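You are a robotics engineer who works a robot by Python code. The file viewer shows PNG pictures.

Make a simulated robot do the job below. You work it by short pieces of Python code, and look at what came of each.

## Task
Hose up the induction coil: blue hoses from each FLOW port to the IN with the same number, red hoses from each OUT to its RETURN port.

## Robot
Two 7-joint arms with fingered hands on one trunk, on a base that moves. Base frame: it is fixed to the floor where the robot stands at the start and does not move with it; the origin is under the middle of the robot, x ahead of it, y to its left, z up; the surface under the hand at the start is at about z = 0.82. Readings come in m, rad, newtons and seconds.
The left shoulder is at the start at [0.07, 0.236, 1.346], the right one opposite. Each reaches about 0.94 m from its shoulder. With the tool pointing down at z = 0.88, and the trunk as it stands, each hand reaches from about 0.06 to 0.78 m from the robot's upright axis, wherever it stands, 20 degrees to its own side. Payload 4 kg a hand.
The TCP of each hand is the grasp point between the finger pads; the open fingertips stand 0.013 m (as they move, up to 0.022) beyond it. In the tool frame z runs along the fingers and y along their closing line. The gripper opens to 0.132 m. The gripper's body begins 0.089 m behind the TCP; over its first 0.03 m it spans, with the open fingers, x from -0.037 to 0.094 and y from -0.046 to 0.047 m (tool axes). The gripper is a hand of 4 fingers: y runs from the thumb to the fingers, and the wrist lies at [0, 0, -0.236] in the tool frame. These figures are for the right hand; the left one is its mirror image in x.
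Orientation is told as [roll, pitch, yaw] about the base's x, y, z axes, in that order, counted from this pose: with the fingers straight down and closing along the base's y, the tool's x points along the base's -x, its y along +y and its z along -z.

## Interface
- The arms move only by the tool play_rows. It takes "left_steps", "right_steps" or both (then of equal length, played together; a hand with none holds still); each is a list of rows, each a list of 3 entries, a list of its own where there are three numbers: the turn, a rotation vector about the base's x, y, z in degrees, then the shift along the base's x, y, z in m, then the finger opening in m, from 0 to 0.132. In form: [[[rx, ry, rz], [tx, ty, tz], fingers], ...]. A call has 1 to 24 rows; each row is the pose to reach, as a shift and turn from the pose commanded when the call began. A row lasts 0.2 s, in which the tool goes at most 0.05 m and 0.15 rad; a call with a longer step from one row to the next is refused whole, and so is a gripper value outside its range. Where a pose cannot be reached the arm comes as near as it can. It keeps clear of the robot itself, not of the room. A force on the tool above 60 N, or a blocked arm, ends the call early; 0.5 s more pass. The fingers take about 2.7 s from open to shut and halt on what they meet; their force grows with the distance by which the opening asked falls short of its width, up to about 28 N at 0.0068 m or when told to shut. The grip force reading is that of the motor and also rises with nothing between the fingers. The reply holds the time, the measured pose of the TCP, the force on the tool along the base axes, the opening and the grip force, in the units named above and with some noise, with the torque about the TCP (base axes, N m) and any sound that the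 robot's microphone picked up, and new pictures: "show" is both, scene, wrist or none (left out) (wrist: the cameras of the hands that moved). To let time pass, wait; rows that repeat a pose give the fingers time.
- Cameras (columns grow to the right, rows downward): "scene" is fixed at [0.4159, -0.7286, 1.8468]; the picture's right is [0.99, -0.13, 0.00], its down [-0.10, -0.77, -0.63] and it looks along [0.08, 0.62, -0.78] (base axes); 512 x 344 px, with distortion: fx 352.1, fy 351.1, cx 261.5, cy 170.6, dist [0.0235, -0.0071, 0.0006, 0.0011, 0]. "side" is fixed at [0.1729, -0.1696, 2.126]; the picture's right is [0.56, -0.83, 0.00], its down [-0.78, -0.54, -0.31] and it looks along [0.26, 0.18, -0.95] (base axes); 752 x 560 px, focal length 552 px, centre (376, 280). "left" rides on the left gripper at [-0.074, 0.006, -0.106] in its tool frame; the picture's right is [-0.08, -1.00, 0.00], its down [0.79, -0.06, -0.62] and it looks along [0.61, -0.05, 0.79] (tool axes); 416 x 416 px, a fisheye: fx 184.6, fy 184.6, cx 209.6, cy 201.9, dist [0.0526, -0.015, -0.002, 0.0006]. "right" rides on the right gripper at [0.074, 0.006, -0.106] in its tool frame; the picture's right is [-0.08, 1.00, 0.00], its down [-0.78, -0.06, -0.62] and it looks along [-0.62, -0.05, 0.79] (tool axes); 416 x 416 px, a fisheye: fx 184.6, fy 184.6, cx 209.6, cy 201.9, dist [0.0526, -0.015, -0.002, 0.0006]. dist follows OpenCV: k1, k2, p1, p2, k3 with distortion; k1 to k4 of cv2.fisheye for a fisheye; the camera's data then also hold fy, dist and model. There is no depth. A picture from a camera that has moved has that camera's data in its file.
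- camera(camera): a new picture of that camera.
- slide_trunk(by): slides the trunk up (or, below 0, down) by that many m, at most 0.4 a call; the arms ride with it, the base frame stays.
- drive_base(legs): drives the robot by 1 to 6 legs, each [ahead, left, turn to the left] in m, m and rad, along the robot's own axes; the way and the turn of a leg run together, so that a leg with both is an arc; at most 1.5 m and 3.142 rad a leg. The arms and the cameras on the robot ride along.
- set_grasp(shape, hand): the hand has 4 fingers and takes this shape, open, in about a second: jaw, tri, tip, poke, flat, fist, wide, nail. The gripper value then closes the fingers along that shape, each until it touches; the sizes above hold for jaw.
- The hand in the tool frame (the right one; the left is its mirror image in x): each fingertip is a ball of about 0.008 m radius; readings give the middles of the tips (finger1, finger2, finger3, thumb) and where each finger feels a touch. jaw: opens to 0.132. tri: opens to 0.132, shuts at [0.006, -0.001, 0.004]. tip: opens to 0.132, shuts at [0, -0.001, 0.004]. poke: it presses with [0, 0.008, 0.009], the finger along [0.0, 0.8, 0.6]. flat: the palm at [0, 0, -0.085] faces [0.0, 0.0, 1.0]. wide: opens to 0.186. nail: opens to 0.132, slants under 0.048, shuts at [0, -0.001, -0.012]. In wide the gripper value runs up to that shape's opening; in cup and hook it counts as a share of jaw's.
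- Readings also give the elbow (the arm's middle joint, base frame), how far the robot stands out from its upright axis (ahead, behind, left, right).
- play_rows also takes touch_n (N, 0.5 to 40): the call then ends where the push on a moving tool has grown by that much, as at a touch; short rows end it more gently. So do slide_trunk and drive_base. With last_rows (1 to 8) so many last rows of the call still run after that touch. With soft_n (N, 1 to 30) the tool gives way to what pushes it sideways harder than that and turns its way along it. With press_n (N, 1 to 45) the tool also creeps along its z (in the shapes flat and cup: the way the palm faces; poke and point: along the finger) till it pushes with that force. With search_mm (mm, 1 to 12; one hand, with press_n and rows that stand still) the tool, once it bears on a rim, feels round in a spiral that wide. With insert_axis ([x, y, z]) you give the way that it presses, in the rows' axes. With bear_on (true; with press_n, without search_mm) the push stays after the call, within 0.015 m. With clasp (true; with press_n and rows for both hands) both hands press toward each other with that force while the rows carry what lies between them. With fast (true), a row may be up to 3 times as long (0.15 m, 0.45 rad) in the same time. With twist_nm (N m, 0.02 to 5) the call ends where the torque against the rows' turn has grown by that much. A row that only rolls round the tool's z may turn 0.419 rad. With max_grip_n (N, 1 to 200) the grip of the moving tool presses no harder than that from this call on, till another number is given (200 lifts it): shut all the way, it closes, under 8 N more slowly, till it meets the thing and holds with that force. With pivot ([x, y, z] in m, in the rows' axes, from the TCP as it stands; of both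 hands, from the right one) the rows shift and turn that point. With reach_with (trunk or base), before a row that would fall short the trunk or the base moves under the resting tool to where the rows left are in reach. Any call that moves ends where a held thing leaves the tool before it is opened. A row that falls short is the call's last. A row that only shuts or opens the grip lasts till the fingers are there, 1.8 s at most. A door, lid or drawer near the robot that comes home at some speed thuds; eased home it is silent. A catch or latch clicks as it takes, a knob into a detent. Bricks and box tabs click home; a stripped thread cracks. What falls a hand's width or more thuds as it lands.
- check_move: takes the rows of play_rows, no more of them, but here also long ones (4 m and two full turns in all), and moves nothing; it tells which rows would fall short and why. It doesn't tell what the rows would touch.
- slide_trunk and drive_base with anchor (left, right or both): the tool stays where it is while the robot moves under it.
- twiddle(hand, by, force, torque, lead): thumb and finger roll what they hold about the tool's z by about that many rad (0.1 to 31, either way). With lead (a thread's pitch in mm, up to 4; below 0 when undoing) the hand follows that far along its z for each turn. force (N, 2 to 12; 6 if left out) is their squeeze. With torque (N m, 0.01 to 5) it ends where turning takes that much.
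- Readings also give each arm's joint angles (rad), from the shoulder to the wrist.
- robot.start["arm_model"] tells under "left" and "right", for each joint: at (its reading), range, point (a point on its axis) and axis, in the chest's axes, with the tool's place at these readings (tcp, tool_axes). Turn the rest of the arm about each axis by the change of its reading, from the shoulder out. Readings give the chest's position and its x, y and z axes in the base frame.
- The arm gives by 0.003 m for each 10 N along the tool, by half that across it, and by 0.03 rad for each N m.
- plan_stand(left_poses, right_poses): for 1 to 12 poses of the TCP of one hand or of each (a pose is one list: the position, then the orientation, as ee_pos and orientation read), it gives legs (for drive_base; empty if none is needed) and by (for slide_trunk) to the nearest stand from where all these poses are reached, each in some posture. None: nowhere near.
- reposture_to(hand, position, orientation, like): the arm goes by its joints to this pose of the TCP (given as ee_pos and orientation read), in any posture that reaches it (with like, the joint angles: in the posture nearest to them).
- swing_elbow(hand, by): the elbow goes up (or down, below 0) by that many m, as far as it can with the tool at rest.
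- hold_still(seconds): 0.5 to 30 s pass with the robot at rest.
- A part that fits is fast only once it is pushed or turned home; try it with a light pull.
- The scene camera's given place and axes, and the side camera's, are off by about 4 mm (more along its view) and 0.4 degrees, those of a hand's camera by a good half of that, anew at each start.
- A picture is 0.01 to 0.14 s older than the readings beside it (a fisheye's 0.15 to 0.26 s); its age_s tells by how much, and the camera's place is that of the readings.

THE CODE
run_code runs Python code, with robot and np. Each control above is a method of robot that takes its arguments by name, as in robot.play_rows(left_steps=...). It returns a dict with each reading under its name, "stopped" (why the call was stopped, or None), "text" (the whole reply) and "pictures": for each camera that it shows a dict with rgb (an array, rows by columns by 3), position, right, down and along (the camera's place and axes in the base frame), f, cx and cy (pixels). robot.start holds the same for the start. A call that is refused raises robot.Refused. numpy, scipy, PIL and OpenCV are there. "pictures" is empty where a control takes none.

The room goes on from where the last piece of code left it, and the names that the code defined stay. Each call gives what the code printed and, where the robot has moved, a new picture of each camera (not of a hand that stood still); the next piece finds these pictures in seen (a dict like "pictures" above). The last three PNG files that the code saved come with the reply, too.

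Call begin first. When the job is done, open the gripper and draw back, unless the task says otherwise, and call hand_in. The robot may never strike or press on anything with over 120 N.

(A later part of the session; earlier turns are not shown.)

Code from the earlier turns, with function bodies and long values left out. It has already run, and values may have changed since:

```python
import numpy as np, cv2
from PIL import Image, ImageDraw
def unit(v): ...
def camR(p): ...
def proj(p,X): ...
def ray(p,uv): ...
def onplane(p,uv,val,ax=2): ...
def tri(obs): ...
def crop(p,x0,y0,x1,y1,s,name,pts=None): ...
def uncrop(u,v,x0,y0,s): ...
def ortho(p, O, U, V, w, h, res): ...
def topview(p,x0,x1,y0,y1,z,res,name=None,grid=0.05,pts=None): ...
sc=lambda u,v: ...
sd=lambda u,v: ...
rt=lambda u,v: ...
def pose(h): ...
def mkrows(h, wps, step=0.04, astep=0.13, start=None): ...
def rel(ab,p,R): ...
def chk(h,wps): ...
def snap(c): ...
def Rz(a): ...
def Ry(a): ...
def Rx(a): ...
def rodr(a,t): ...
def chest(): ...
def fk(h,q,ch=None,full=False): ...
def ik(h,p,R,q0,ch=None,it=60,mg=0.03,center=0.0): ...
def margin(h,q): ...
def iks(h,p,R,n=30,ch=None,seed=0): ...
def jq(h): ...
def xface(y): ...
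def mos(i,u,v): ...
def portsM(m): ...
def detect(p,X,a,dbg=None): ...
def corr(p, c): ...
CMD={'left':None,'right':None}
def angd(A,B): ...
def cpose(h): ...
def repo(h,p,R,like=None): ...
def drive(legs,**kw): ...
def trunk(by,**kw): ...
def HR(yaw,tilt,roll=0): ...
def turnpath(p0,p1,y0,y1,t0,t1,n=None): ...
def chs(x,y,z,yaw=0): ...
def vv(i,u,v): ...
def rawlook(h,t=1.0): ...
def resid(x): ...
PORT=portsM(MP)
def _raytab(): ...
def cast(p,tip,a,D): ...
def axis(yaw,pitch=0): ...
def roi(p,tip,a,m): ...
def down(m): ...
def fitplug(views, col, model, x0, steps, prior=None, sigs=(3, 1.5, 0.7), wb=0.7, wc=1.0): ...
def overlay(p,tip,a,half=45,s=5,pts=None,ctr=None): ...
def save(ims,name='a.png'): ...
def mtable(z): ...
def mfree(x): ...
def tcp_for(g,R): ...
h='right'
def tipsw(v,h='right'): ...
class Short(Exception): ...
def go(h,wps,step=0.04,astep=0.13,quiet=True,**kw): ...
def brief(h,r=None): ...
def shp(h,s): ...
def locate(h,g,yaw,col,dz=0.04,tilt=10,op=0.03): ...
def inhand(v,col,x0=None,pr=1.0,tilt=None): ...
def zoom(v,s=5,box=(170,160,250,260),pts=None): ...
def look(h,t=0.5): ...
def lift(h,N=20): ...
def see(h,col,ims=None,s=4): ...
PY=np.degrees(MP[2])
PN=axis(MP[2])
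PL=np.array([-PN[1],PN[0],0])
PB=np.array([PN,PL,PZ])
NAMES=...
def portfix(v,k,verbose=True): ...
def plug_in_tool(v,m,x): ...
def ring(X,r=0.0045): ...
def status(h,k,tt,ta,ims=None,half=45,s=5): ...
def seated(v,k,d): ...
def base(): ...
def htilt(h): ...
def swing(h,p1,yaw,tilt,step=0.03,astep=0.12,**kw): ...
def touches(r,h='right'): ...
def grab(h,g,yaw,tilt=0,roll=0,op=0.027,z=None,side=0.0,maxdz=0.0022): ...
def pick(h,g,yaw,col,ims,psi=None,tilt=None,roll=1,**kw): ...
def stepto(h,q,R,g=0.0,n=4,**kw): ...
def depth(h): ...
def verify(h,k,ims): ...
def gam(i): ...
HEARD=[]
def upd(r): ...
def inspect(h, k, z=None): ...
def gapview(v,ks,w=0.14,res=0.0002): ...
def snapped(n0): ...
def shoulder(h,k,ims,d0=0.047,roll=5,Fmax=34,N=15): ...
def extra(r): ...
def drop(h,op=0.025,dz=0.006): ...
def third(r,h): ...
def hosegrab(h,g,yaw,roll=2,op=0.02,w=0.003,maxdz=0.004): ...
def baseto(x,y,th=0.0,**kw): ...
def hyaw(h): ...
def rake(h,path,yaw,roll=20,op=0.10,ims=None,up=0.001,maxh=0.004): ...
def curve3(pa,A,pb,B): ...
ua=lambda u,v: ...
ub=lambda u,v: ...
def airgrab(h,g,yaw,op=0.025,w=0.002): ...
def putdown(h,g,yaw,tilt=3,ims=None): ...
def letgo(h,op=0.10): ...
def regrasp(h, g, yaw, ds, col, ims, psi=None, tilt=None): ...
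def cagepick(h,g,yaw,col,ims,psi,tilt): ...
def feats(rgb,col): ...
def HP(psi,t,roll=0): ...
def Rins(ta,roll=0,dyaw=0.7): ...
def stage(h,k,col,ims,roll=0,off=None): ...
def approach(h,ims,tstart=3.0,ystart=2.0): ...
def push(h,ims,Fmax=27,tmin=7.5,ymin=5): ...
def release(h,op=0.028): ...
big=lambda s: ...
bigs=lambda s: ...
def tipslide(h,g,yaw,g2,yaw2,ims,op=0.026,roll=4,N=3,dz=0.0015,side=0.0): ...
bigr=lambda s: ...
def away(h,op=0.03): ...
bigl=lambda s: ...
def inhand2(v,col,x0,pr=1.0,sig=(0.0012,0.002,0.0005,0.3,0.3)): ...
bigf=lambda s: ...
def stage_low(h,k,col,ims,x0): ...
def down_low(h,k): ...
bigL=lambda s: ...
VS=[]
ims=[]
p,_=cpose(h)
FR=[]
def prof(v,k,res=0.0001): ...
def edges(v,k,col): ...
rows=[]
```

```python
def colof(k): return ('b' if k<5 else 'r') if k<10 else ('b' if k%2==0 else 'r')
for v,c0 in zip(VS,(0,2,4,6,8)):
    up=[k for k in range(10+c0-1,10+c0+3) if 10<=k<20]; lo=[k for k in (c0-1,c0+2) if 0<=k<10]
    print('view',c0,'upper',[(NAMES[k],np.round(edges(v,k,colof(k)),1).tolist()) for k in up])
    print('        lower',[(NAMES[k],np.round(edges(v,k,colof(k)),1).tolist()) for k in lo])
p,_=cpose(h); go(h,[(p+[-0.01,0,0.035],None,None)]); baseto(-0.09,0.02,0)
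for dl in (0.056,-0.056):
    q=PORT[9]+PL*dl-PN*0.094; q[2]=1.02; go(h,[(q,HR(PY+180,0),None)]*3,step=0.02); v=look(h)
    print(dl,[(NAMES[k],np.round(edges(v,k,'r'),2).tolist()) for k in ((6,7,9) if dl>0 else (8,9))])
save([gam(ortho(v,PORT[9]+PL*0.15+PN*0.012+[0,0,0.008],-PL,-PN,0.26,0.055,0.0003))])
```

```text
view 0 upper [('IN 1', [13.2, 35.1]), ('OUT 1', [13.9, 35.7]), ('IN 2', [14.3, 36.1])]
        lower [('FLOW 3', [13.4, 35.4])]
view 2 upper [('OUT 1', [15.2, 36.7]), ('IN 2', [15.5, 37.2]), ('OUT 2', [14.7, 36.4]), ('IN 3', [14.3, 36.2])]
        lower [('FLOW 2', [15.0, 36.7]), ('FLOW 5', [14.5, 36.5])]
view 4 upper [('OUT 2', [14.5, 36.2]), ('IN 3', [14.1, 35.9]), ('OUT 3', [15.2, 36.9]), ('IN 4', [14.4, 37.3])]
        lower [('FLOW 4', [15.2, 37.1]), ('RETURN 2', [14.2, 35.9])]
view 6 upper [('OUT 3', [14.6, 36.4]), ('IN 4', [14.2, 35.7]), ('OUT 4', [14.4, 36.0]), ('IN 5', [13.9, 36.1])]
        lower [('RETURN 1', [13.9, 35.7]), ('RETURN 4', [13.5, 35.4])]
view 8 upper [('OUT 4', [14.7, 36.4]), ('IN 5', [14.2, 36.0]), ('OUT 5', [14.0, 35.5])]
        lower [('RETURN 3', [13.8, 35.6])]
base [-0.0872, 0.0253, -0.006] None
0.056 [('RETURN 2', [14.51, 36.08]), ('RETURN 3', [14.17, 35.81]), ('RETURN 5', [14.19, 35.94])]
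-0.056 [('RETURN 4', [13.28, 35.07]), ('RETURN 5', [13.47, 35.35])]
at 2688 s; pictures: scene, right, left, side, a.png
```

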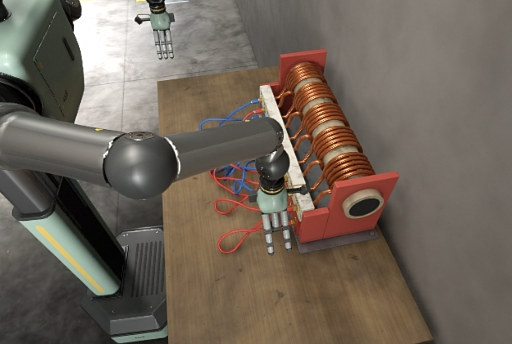

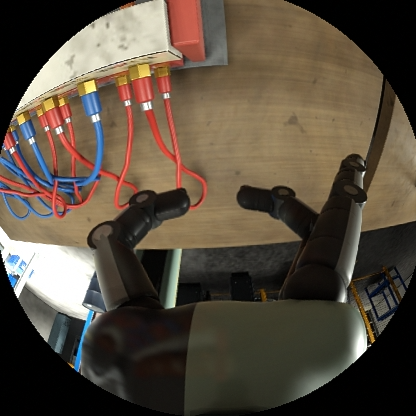

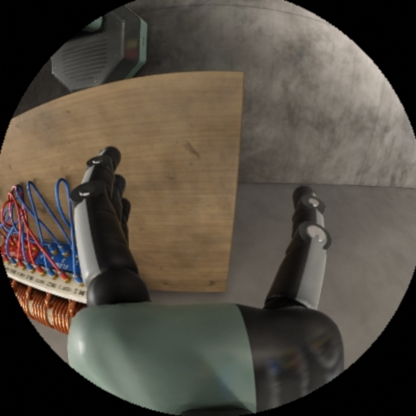

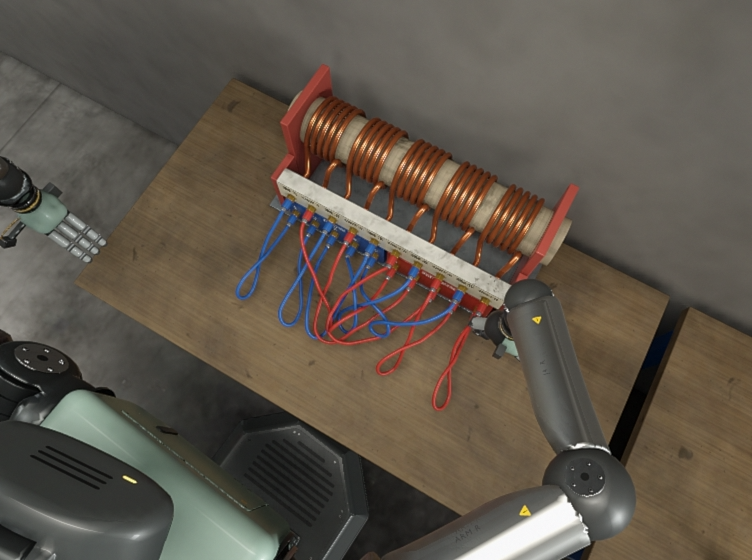

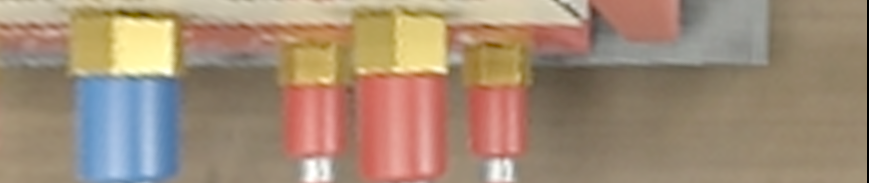

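```python
TT=np.array([0,-0.001,0.004])
def tipover(h,k,ims,d0=0.052,roll=14,op=0.024,dl=0.0):
    R=HR(PY+3,6,roll); g=PORT[k]-PN*d0+PL*dl; P=lambda g:g-R@TT
    go(h,[(None,None,op)]*3,max_grip_n=8)
    go(h,[(P(g-PN*0.02+[0,0,0.08]),R,op),(P(g+[0,0,0.03]),R,op)],step=0.015,astep=0.1); go(h,[(None,None,None)]*2)
    v=look(h); dd=cpose(h)[0]-v['tcp'][0]; ims.append(gam(zoom(v,3,(140,130,290,280))))
    r=go(h,[(P(g)+dd,R,op)],step=0.004,touch_n=3); v=look(h); ims.append(gam(zoom(v,3,(140,130,290,280))))
    e=PB@(v['tcp'][0]+v['tcp'][1]@TT-g); print('  pinch-goal mm',(e*1000).round(1),touches(r,h),r[h+'_force']); return e
p,_=cpose(h); go(h,[(p+[-0.06,0.04,0.06],None,None)],step=0.02); swing(h,[0.39,-0.15,1.10],PY+3,0); shp(h,'tip'); baseto(-0.11,0.38,0)
ims=[]; e=tipover(h,12,ims,dl=-0.0015); save(ims)
```

```text
base [-0.1137, 0.3714, 0.001] None
  pinch-goal mm [-1.4 -1.   1. ] [] [1.0, 0.0, -0.2]
at 2710 s; pictures: scene, right, left, side, a.png
```

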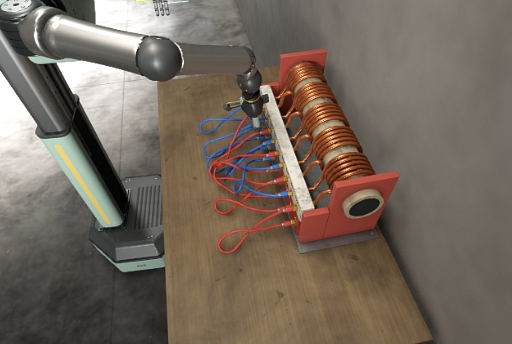

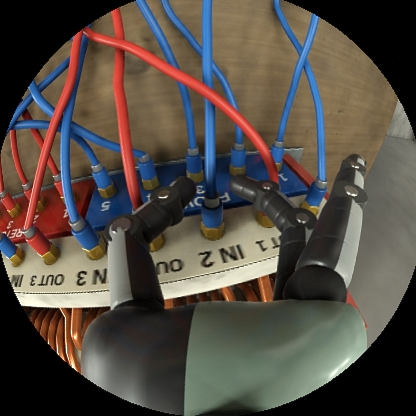

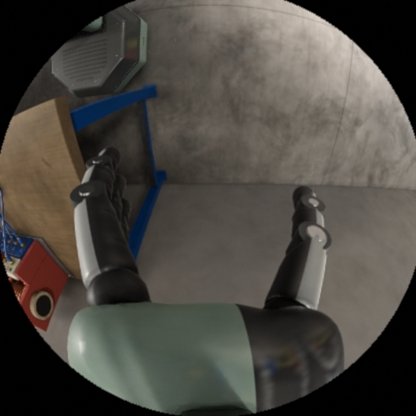

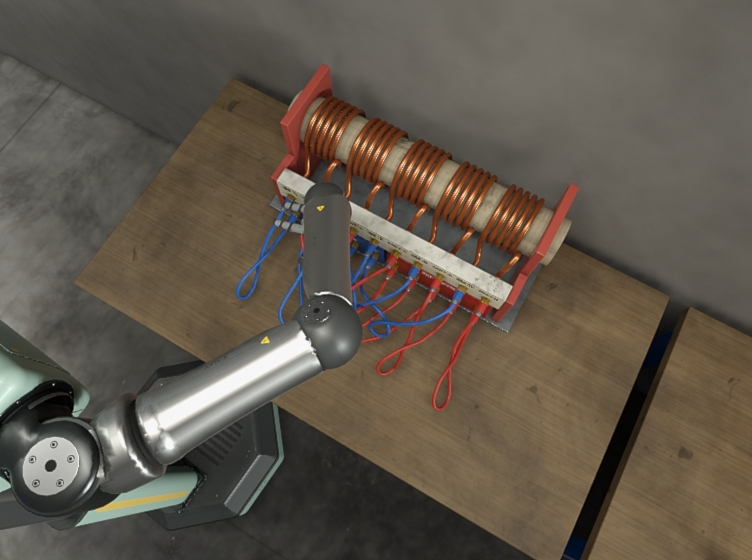

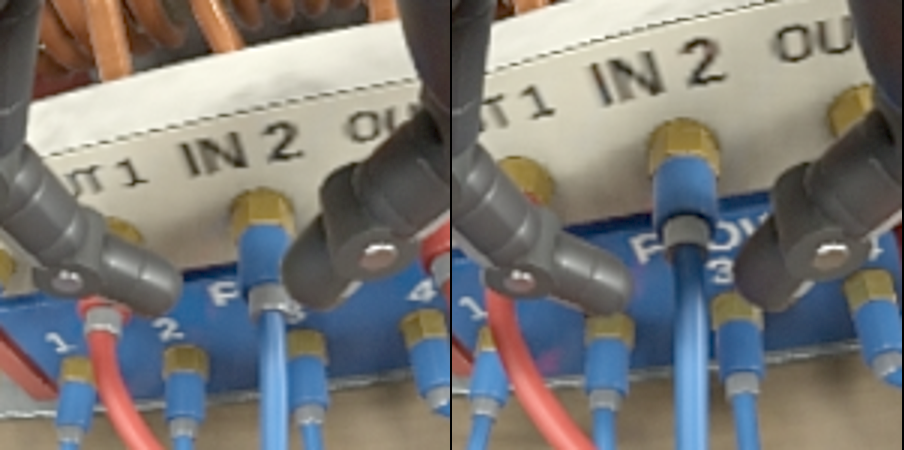

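```python
def tippush(h,ims,Fmax=20,N=20,n=16):
    q,R=cpose(h); q=q+[0,0,-0.001]; F,r=stepto(h,q,R,0.0,max_grip_n=N); print('  shut',r[h+'_grip_width'],F.round(1),touches(r,h)); n0=len(HEARD); ims.append(gam(zoom(look(h),3,(140,130,290,280))))
    for i in range(n):
        q=q+PN*0.0015+PB.T@np.array([0,F[1],F[2]])*0.0001; F,r=stepto(h,q,R); t=touches(r,h); print('   ',i,F.round(1),r[h+'_torque'],r[h+'_grip_width'],t[0][12:] if t and i%3==0 else '')
        if snapped(n0) or F[0]<-Fmax or np.hypot(F[1],F[2])>8: break
    ims.append(gam(zoom(look(h),3,(140,130,290,280)))); print('  snap',snapped(n0)); return F
def tipoff(h,F):
    q,R=CMD[h]; q=q+PN*(F[0]+1)*0.0006; F1,r=stepto(h,q,R,max_grip_n=6)
    try: F2,r=stepto(h,q,R,0.024,n=3)
    except Short: q,R=cpose(h); F2,r=stepto(h,q,R,0.024,n=3)
    print('  off',F1.round(1),F2.round(1),r[h+'_grip_width'],touches(r,h))
    up=-R[:,2]; r=go(h,[(q-PN*0.003+up*0.015,R,None),(q-PN*0.012+up*0.07,R,None)],step=0.008); print('  up',r[h+'_force'],touches(r,h))
ims=[]; F=tippush(h,ims); tipoff(h,F); save(ims)
```

```text
shut 0.0055 [-0.   0.   0.1] []
    0 [-1.8 -0.4  0.1] [-0.01, 0.05, 0.0] 0.0  [-, -, -, [-0.0066, -0.0069, 0.0068]]
    1 [-4.2 -0.4  0.6] [0.0, 0.06, 0.02] 0.0 
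    2 [-6.1 -0.4  0.1] [-0.01, 0.03, 0.0] 0.0 
    3 [-8.1 -0.9  0.2] [-0.02, 0.07, -0.01] 0.0  [-, [-0.0064, 0.0049, 0.0062], -, [-0.0058, -0.0064, 0.0059]]
    4 [-9.6  0.   0.3] [-0.02, 0.05, 0.0] 0.0 
    5 [-11.3  -0.1  -0.3] [0.01, 0.06, 0.04] 0.0 
    6 [-14.7  -0.2   0.4] [-0.01, 0.06, 0.05] 0.0  [-, [-0.006, 0.0058, 0.006], -, [-0.0044, -0.005, 0.0064]]
    7 [-15.7  -0.2   0.3] [-0.04, 0.08, 0.0] 0.0 
    8 [-17.8  -0.1   1. ] [0.01, 0.04, 0.06] 0.0 
    9 [-20.1   1.    1.6] [0.03, 0.09, 0.09] 0.0  [-, [-0.005, 0.0059, 0.0048], -, [-0.0049, -0.0048, 0.0064]]
  snap False
  off [-4.2  0.2  0.1] [-1.3  0.3 -0.1] 0.0257 []
  up [0.4, -0.3, 0.8] []
at 2727 s; pictures: scene, right, side, a.png
```

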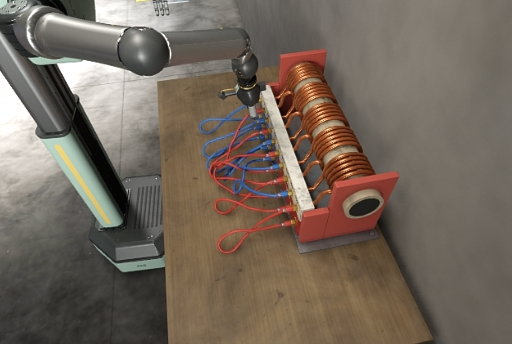

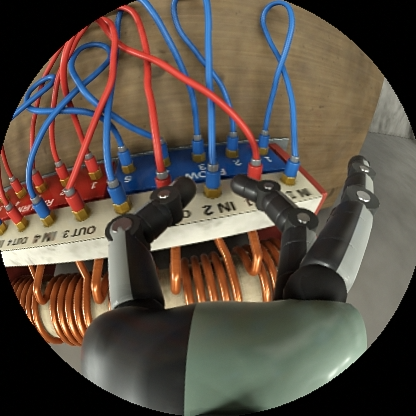

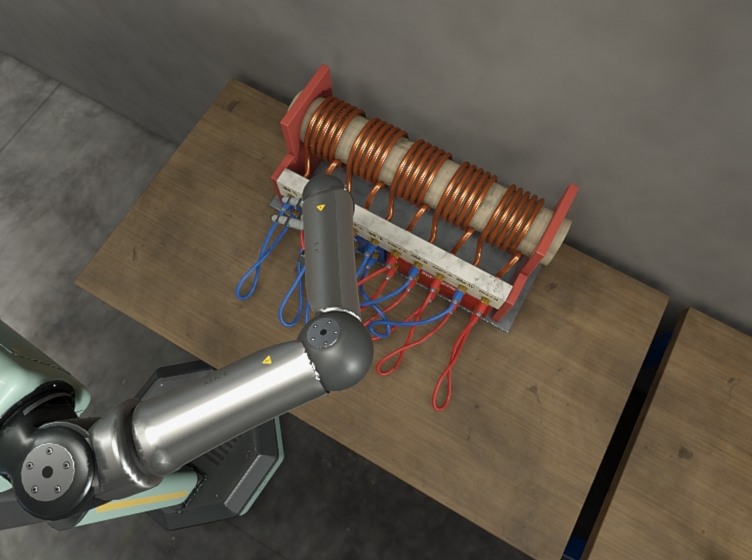

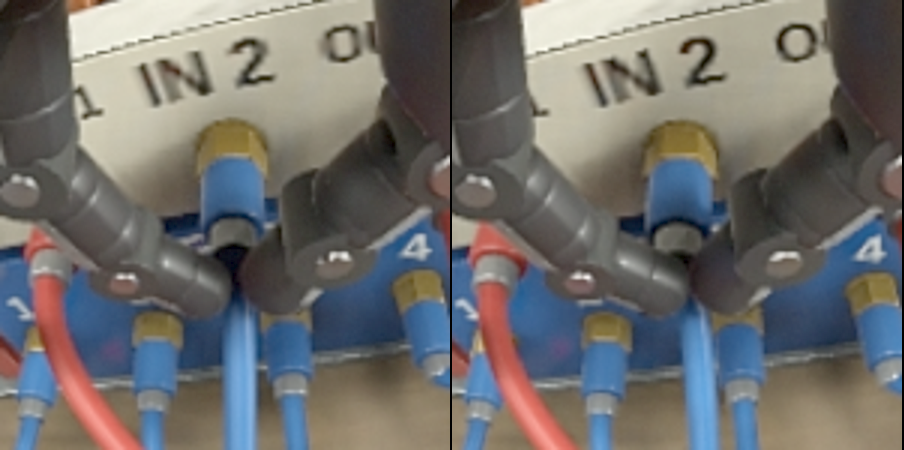

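```python
p,_=cpose(h); go(h,[(p+[-0.08,0,0.05],HR(PY+3,0,0),None)],step=0.02); shp(h,'nail'); go(h,[(None,None,0.03)]*5); swing(h,[0.40,0.19,1.08],100,0); swing(h,[0.43,0.19,1.05],PY+180,0)
for c0 in (2,):
    c=(PORT[10+c0]+PORT[11+c0])/2; q=c-PN*0.102; q[2]=1.015; go(h,[(q,HR(PY+180,0),None)]*3,step=0.02)
    for i in range(2):
        v=look(h); print([(NAMES[k],np.round(edges(v,k,colof(k)),1).tolist()) for k in (11,12,13,14)])
print('before',[(NAMES[k],np.round(edges(VS[1],k,colof(k)),1).tolist()) for k in (11,12,13,14)])
save([gapview(VS[1],[12,13],w=0.2,res=0.0003),gapview(v,[12,13],w=0.2,res=0.0003)])
```

```text
[('OUT 1', [13.8, 35.4]), ('IN 2', [13.3, 35.1]), ('OUT 2', [13.7, 35.3]), ('IN 3', [13.3, 35.1])]
[('OUT 1', [13.9, 35.4]), ('IN 2', [13.3, 35.0]), ('OUT 2', [13.7, 35.3]), ('IN 3', [13.4, 35.1])]
before [('OUT 1', [15.2, 36.7]), ('IN 2', [15.5, 37.2]), ('OUT 2', [14.7, 36.4]), ('IN 3', [14.3, 36.2])]
at 2742 s; pictures: scene, right, side, a.png
```

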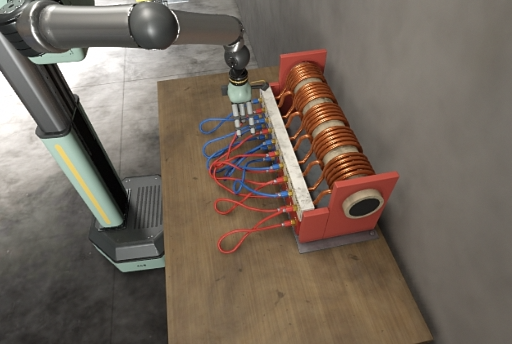

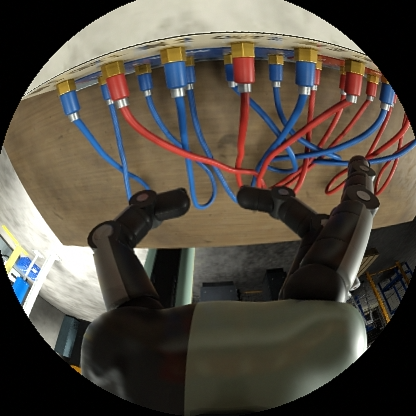

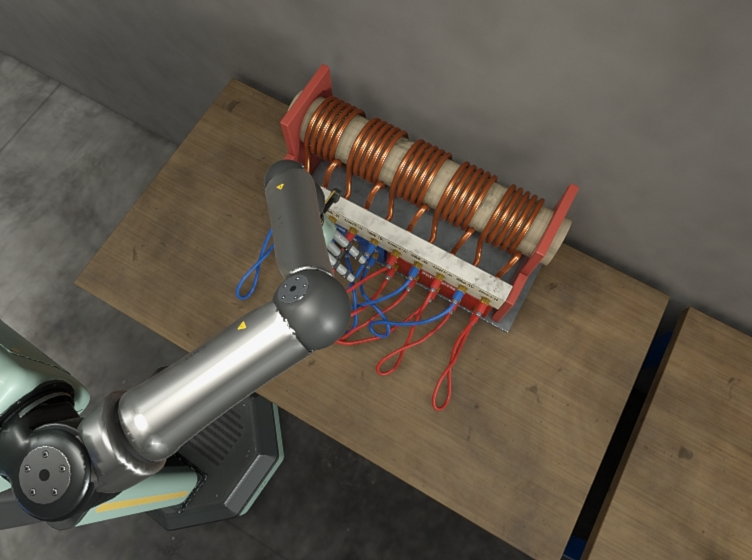

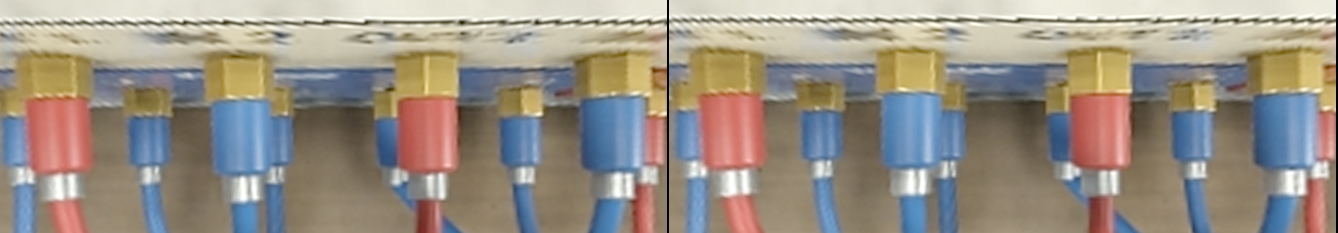

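```python
p,_=cpose(h); go(h,[(p+[-0.06,0,0.07],None,None)],step=0.02); swing(h,[0.36,0.15,1.12],90,0); swing(h,[0.33,0.10,1.13],5,0); shp(h,'jaw'); go(h,[(None,None,0.13)]*3)
baseto(-0.12,0.28,0); swing(h,[0.36,0.07,1.13],5,10); v=look(h)
swing(h,[0.27,0.0,1.14],5,0); baseto(-0.36,0.10,0); r=upd(robot.hold_still(seconds=3)); print(r[h+'_ee_pos'],r[h+'_grip_width'],r['left_ee_pos'],touches(r,h),HEARD[-2:])
s=snap('scene'); s2=snap('side')
Image.fromarray(cv2.resize(np.rot90(v['rgb'],2),None,fx=2.4,fy=2.4,interpolation=cv2.INTER_CUBIC)).save('t1.png')
save([cv2.resize(s['rgb'][85:265,180:330],None,fx=4.5,fy=4.5,interpolation=cv2.INTER_CUBIC),cv2.resize(s2['rgb'][160:430,220:530],None,fx=3,fy=3,interpolation=cv2.INTER_CUBIC)])
```

```text
base [-0.1203, 0.2793, -0.001] None
base [-0.3698, 0.1038, -0.004] None
[0.0235, -0.1831, 1.1406] 0.1298 [-0.0904, 0.7207, 1.0253] [] [(2552.1, 'heard: snap'), (2624.6, 'heard: snap')]
at 2763 s; pictures: scene, right, left, side, t1.png, a.png
```

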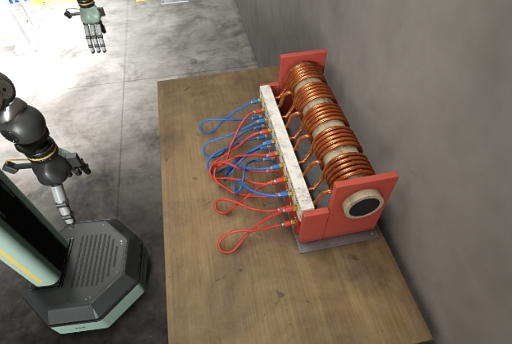

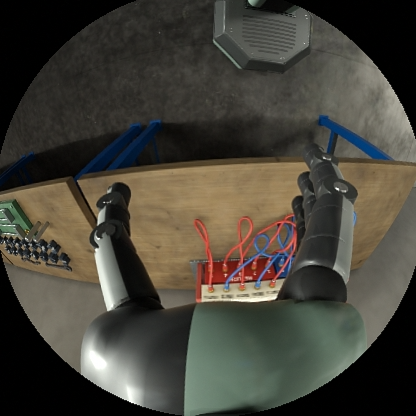

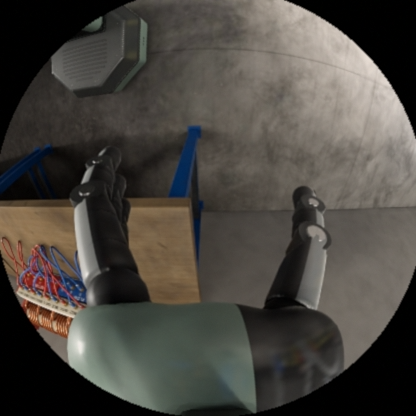

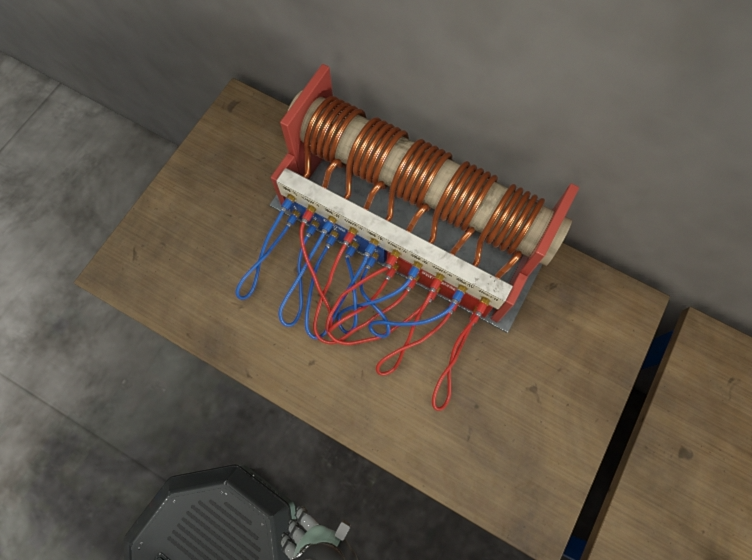

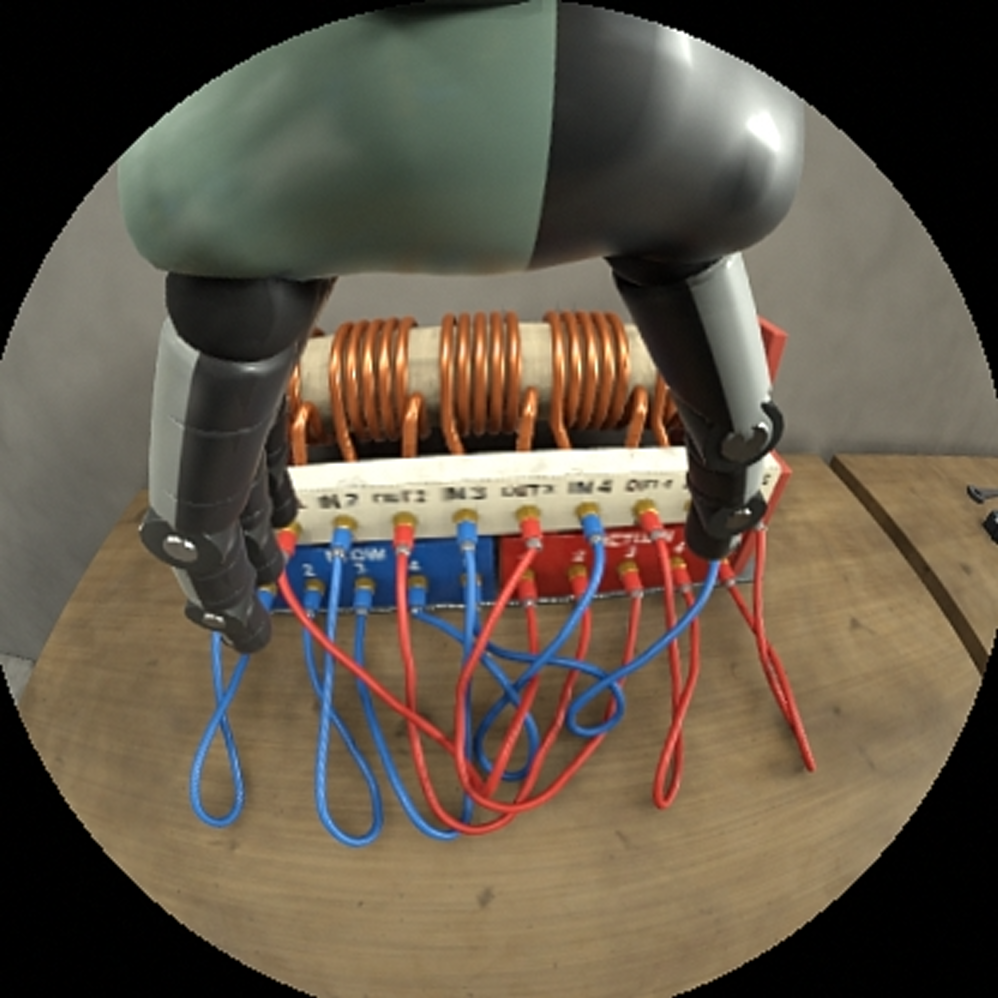

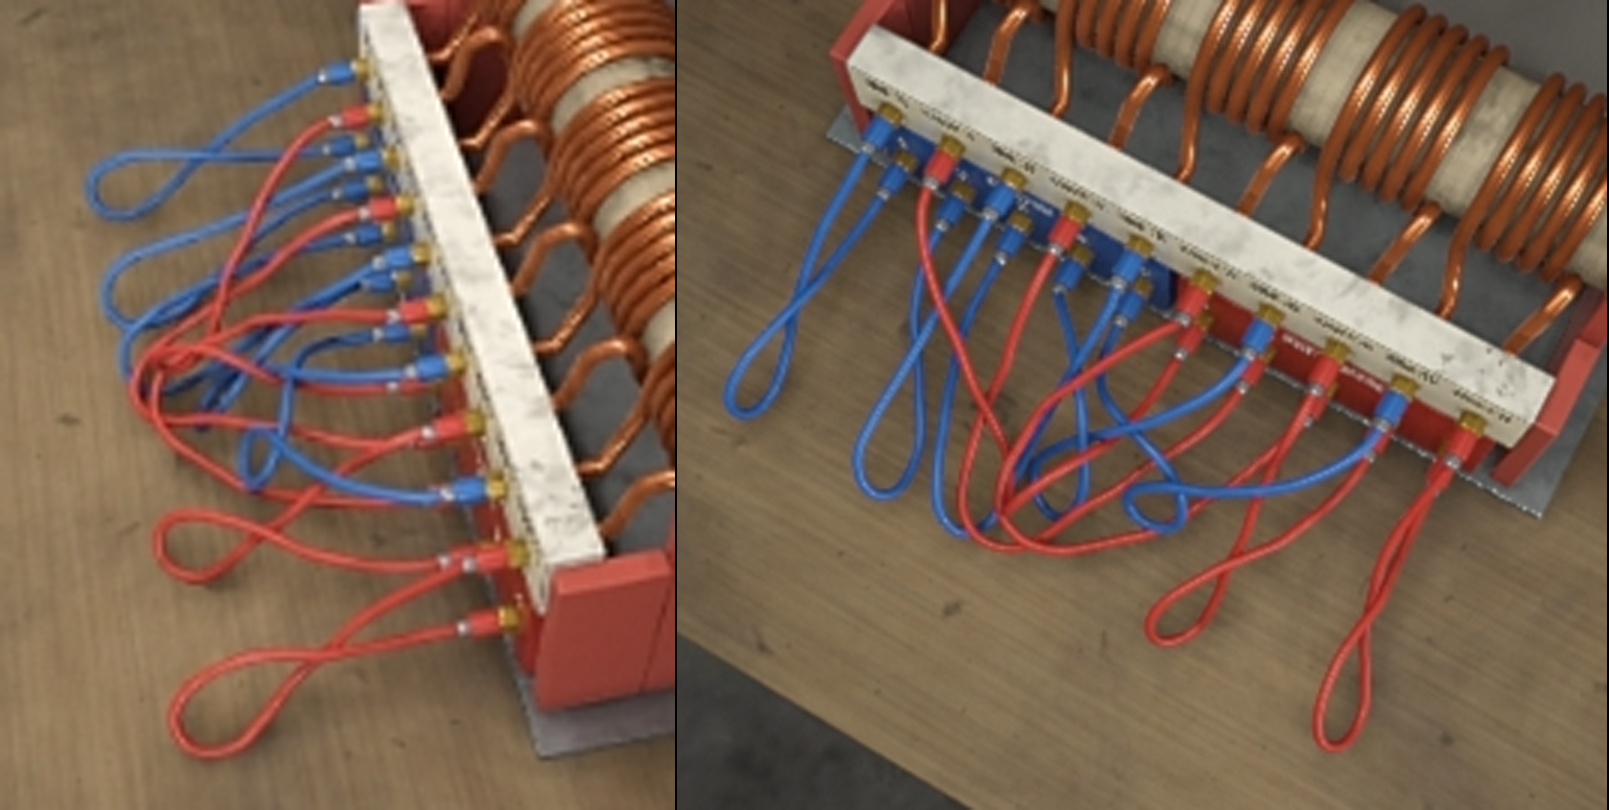

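Request:
hand_in()

```text
Handed in.
```

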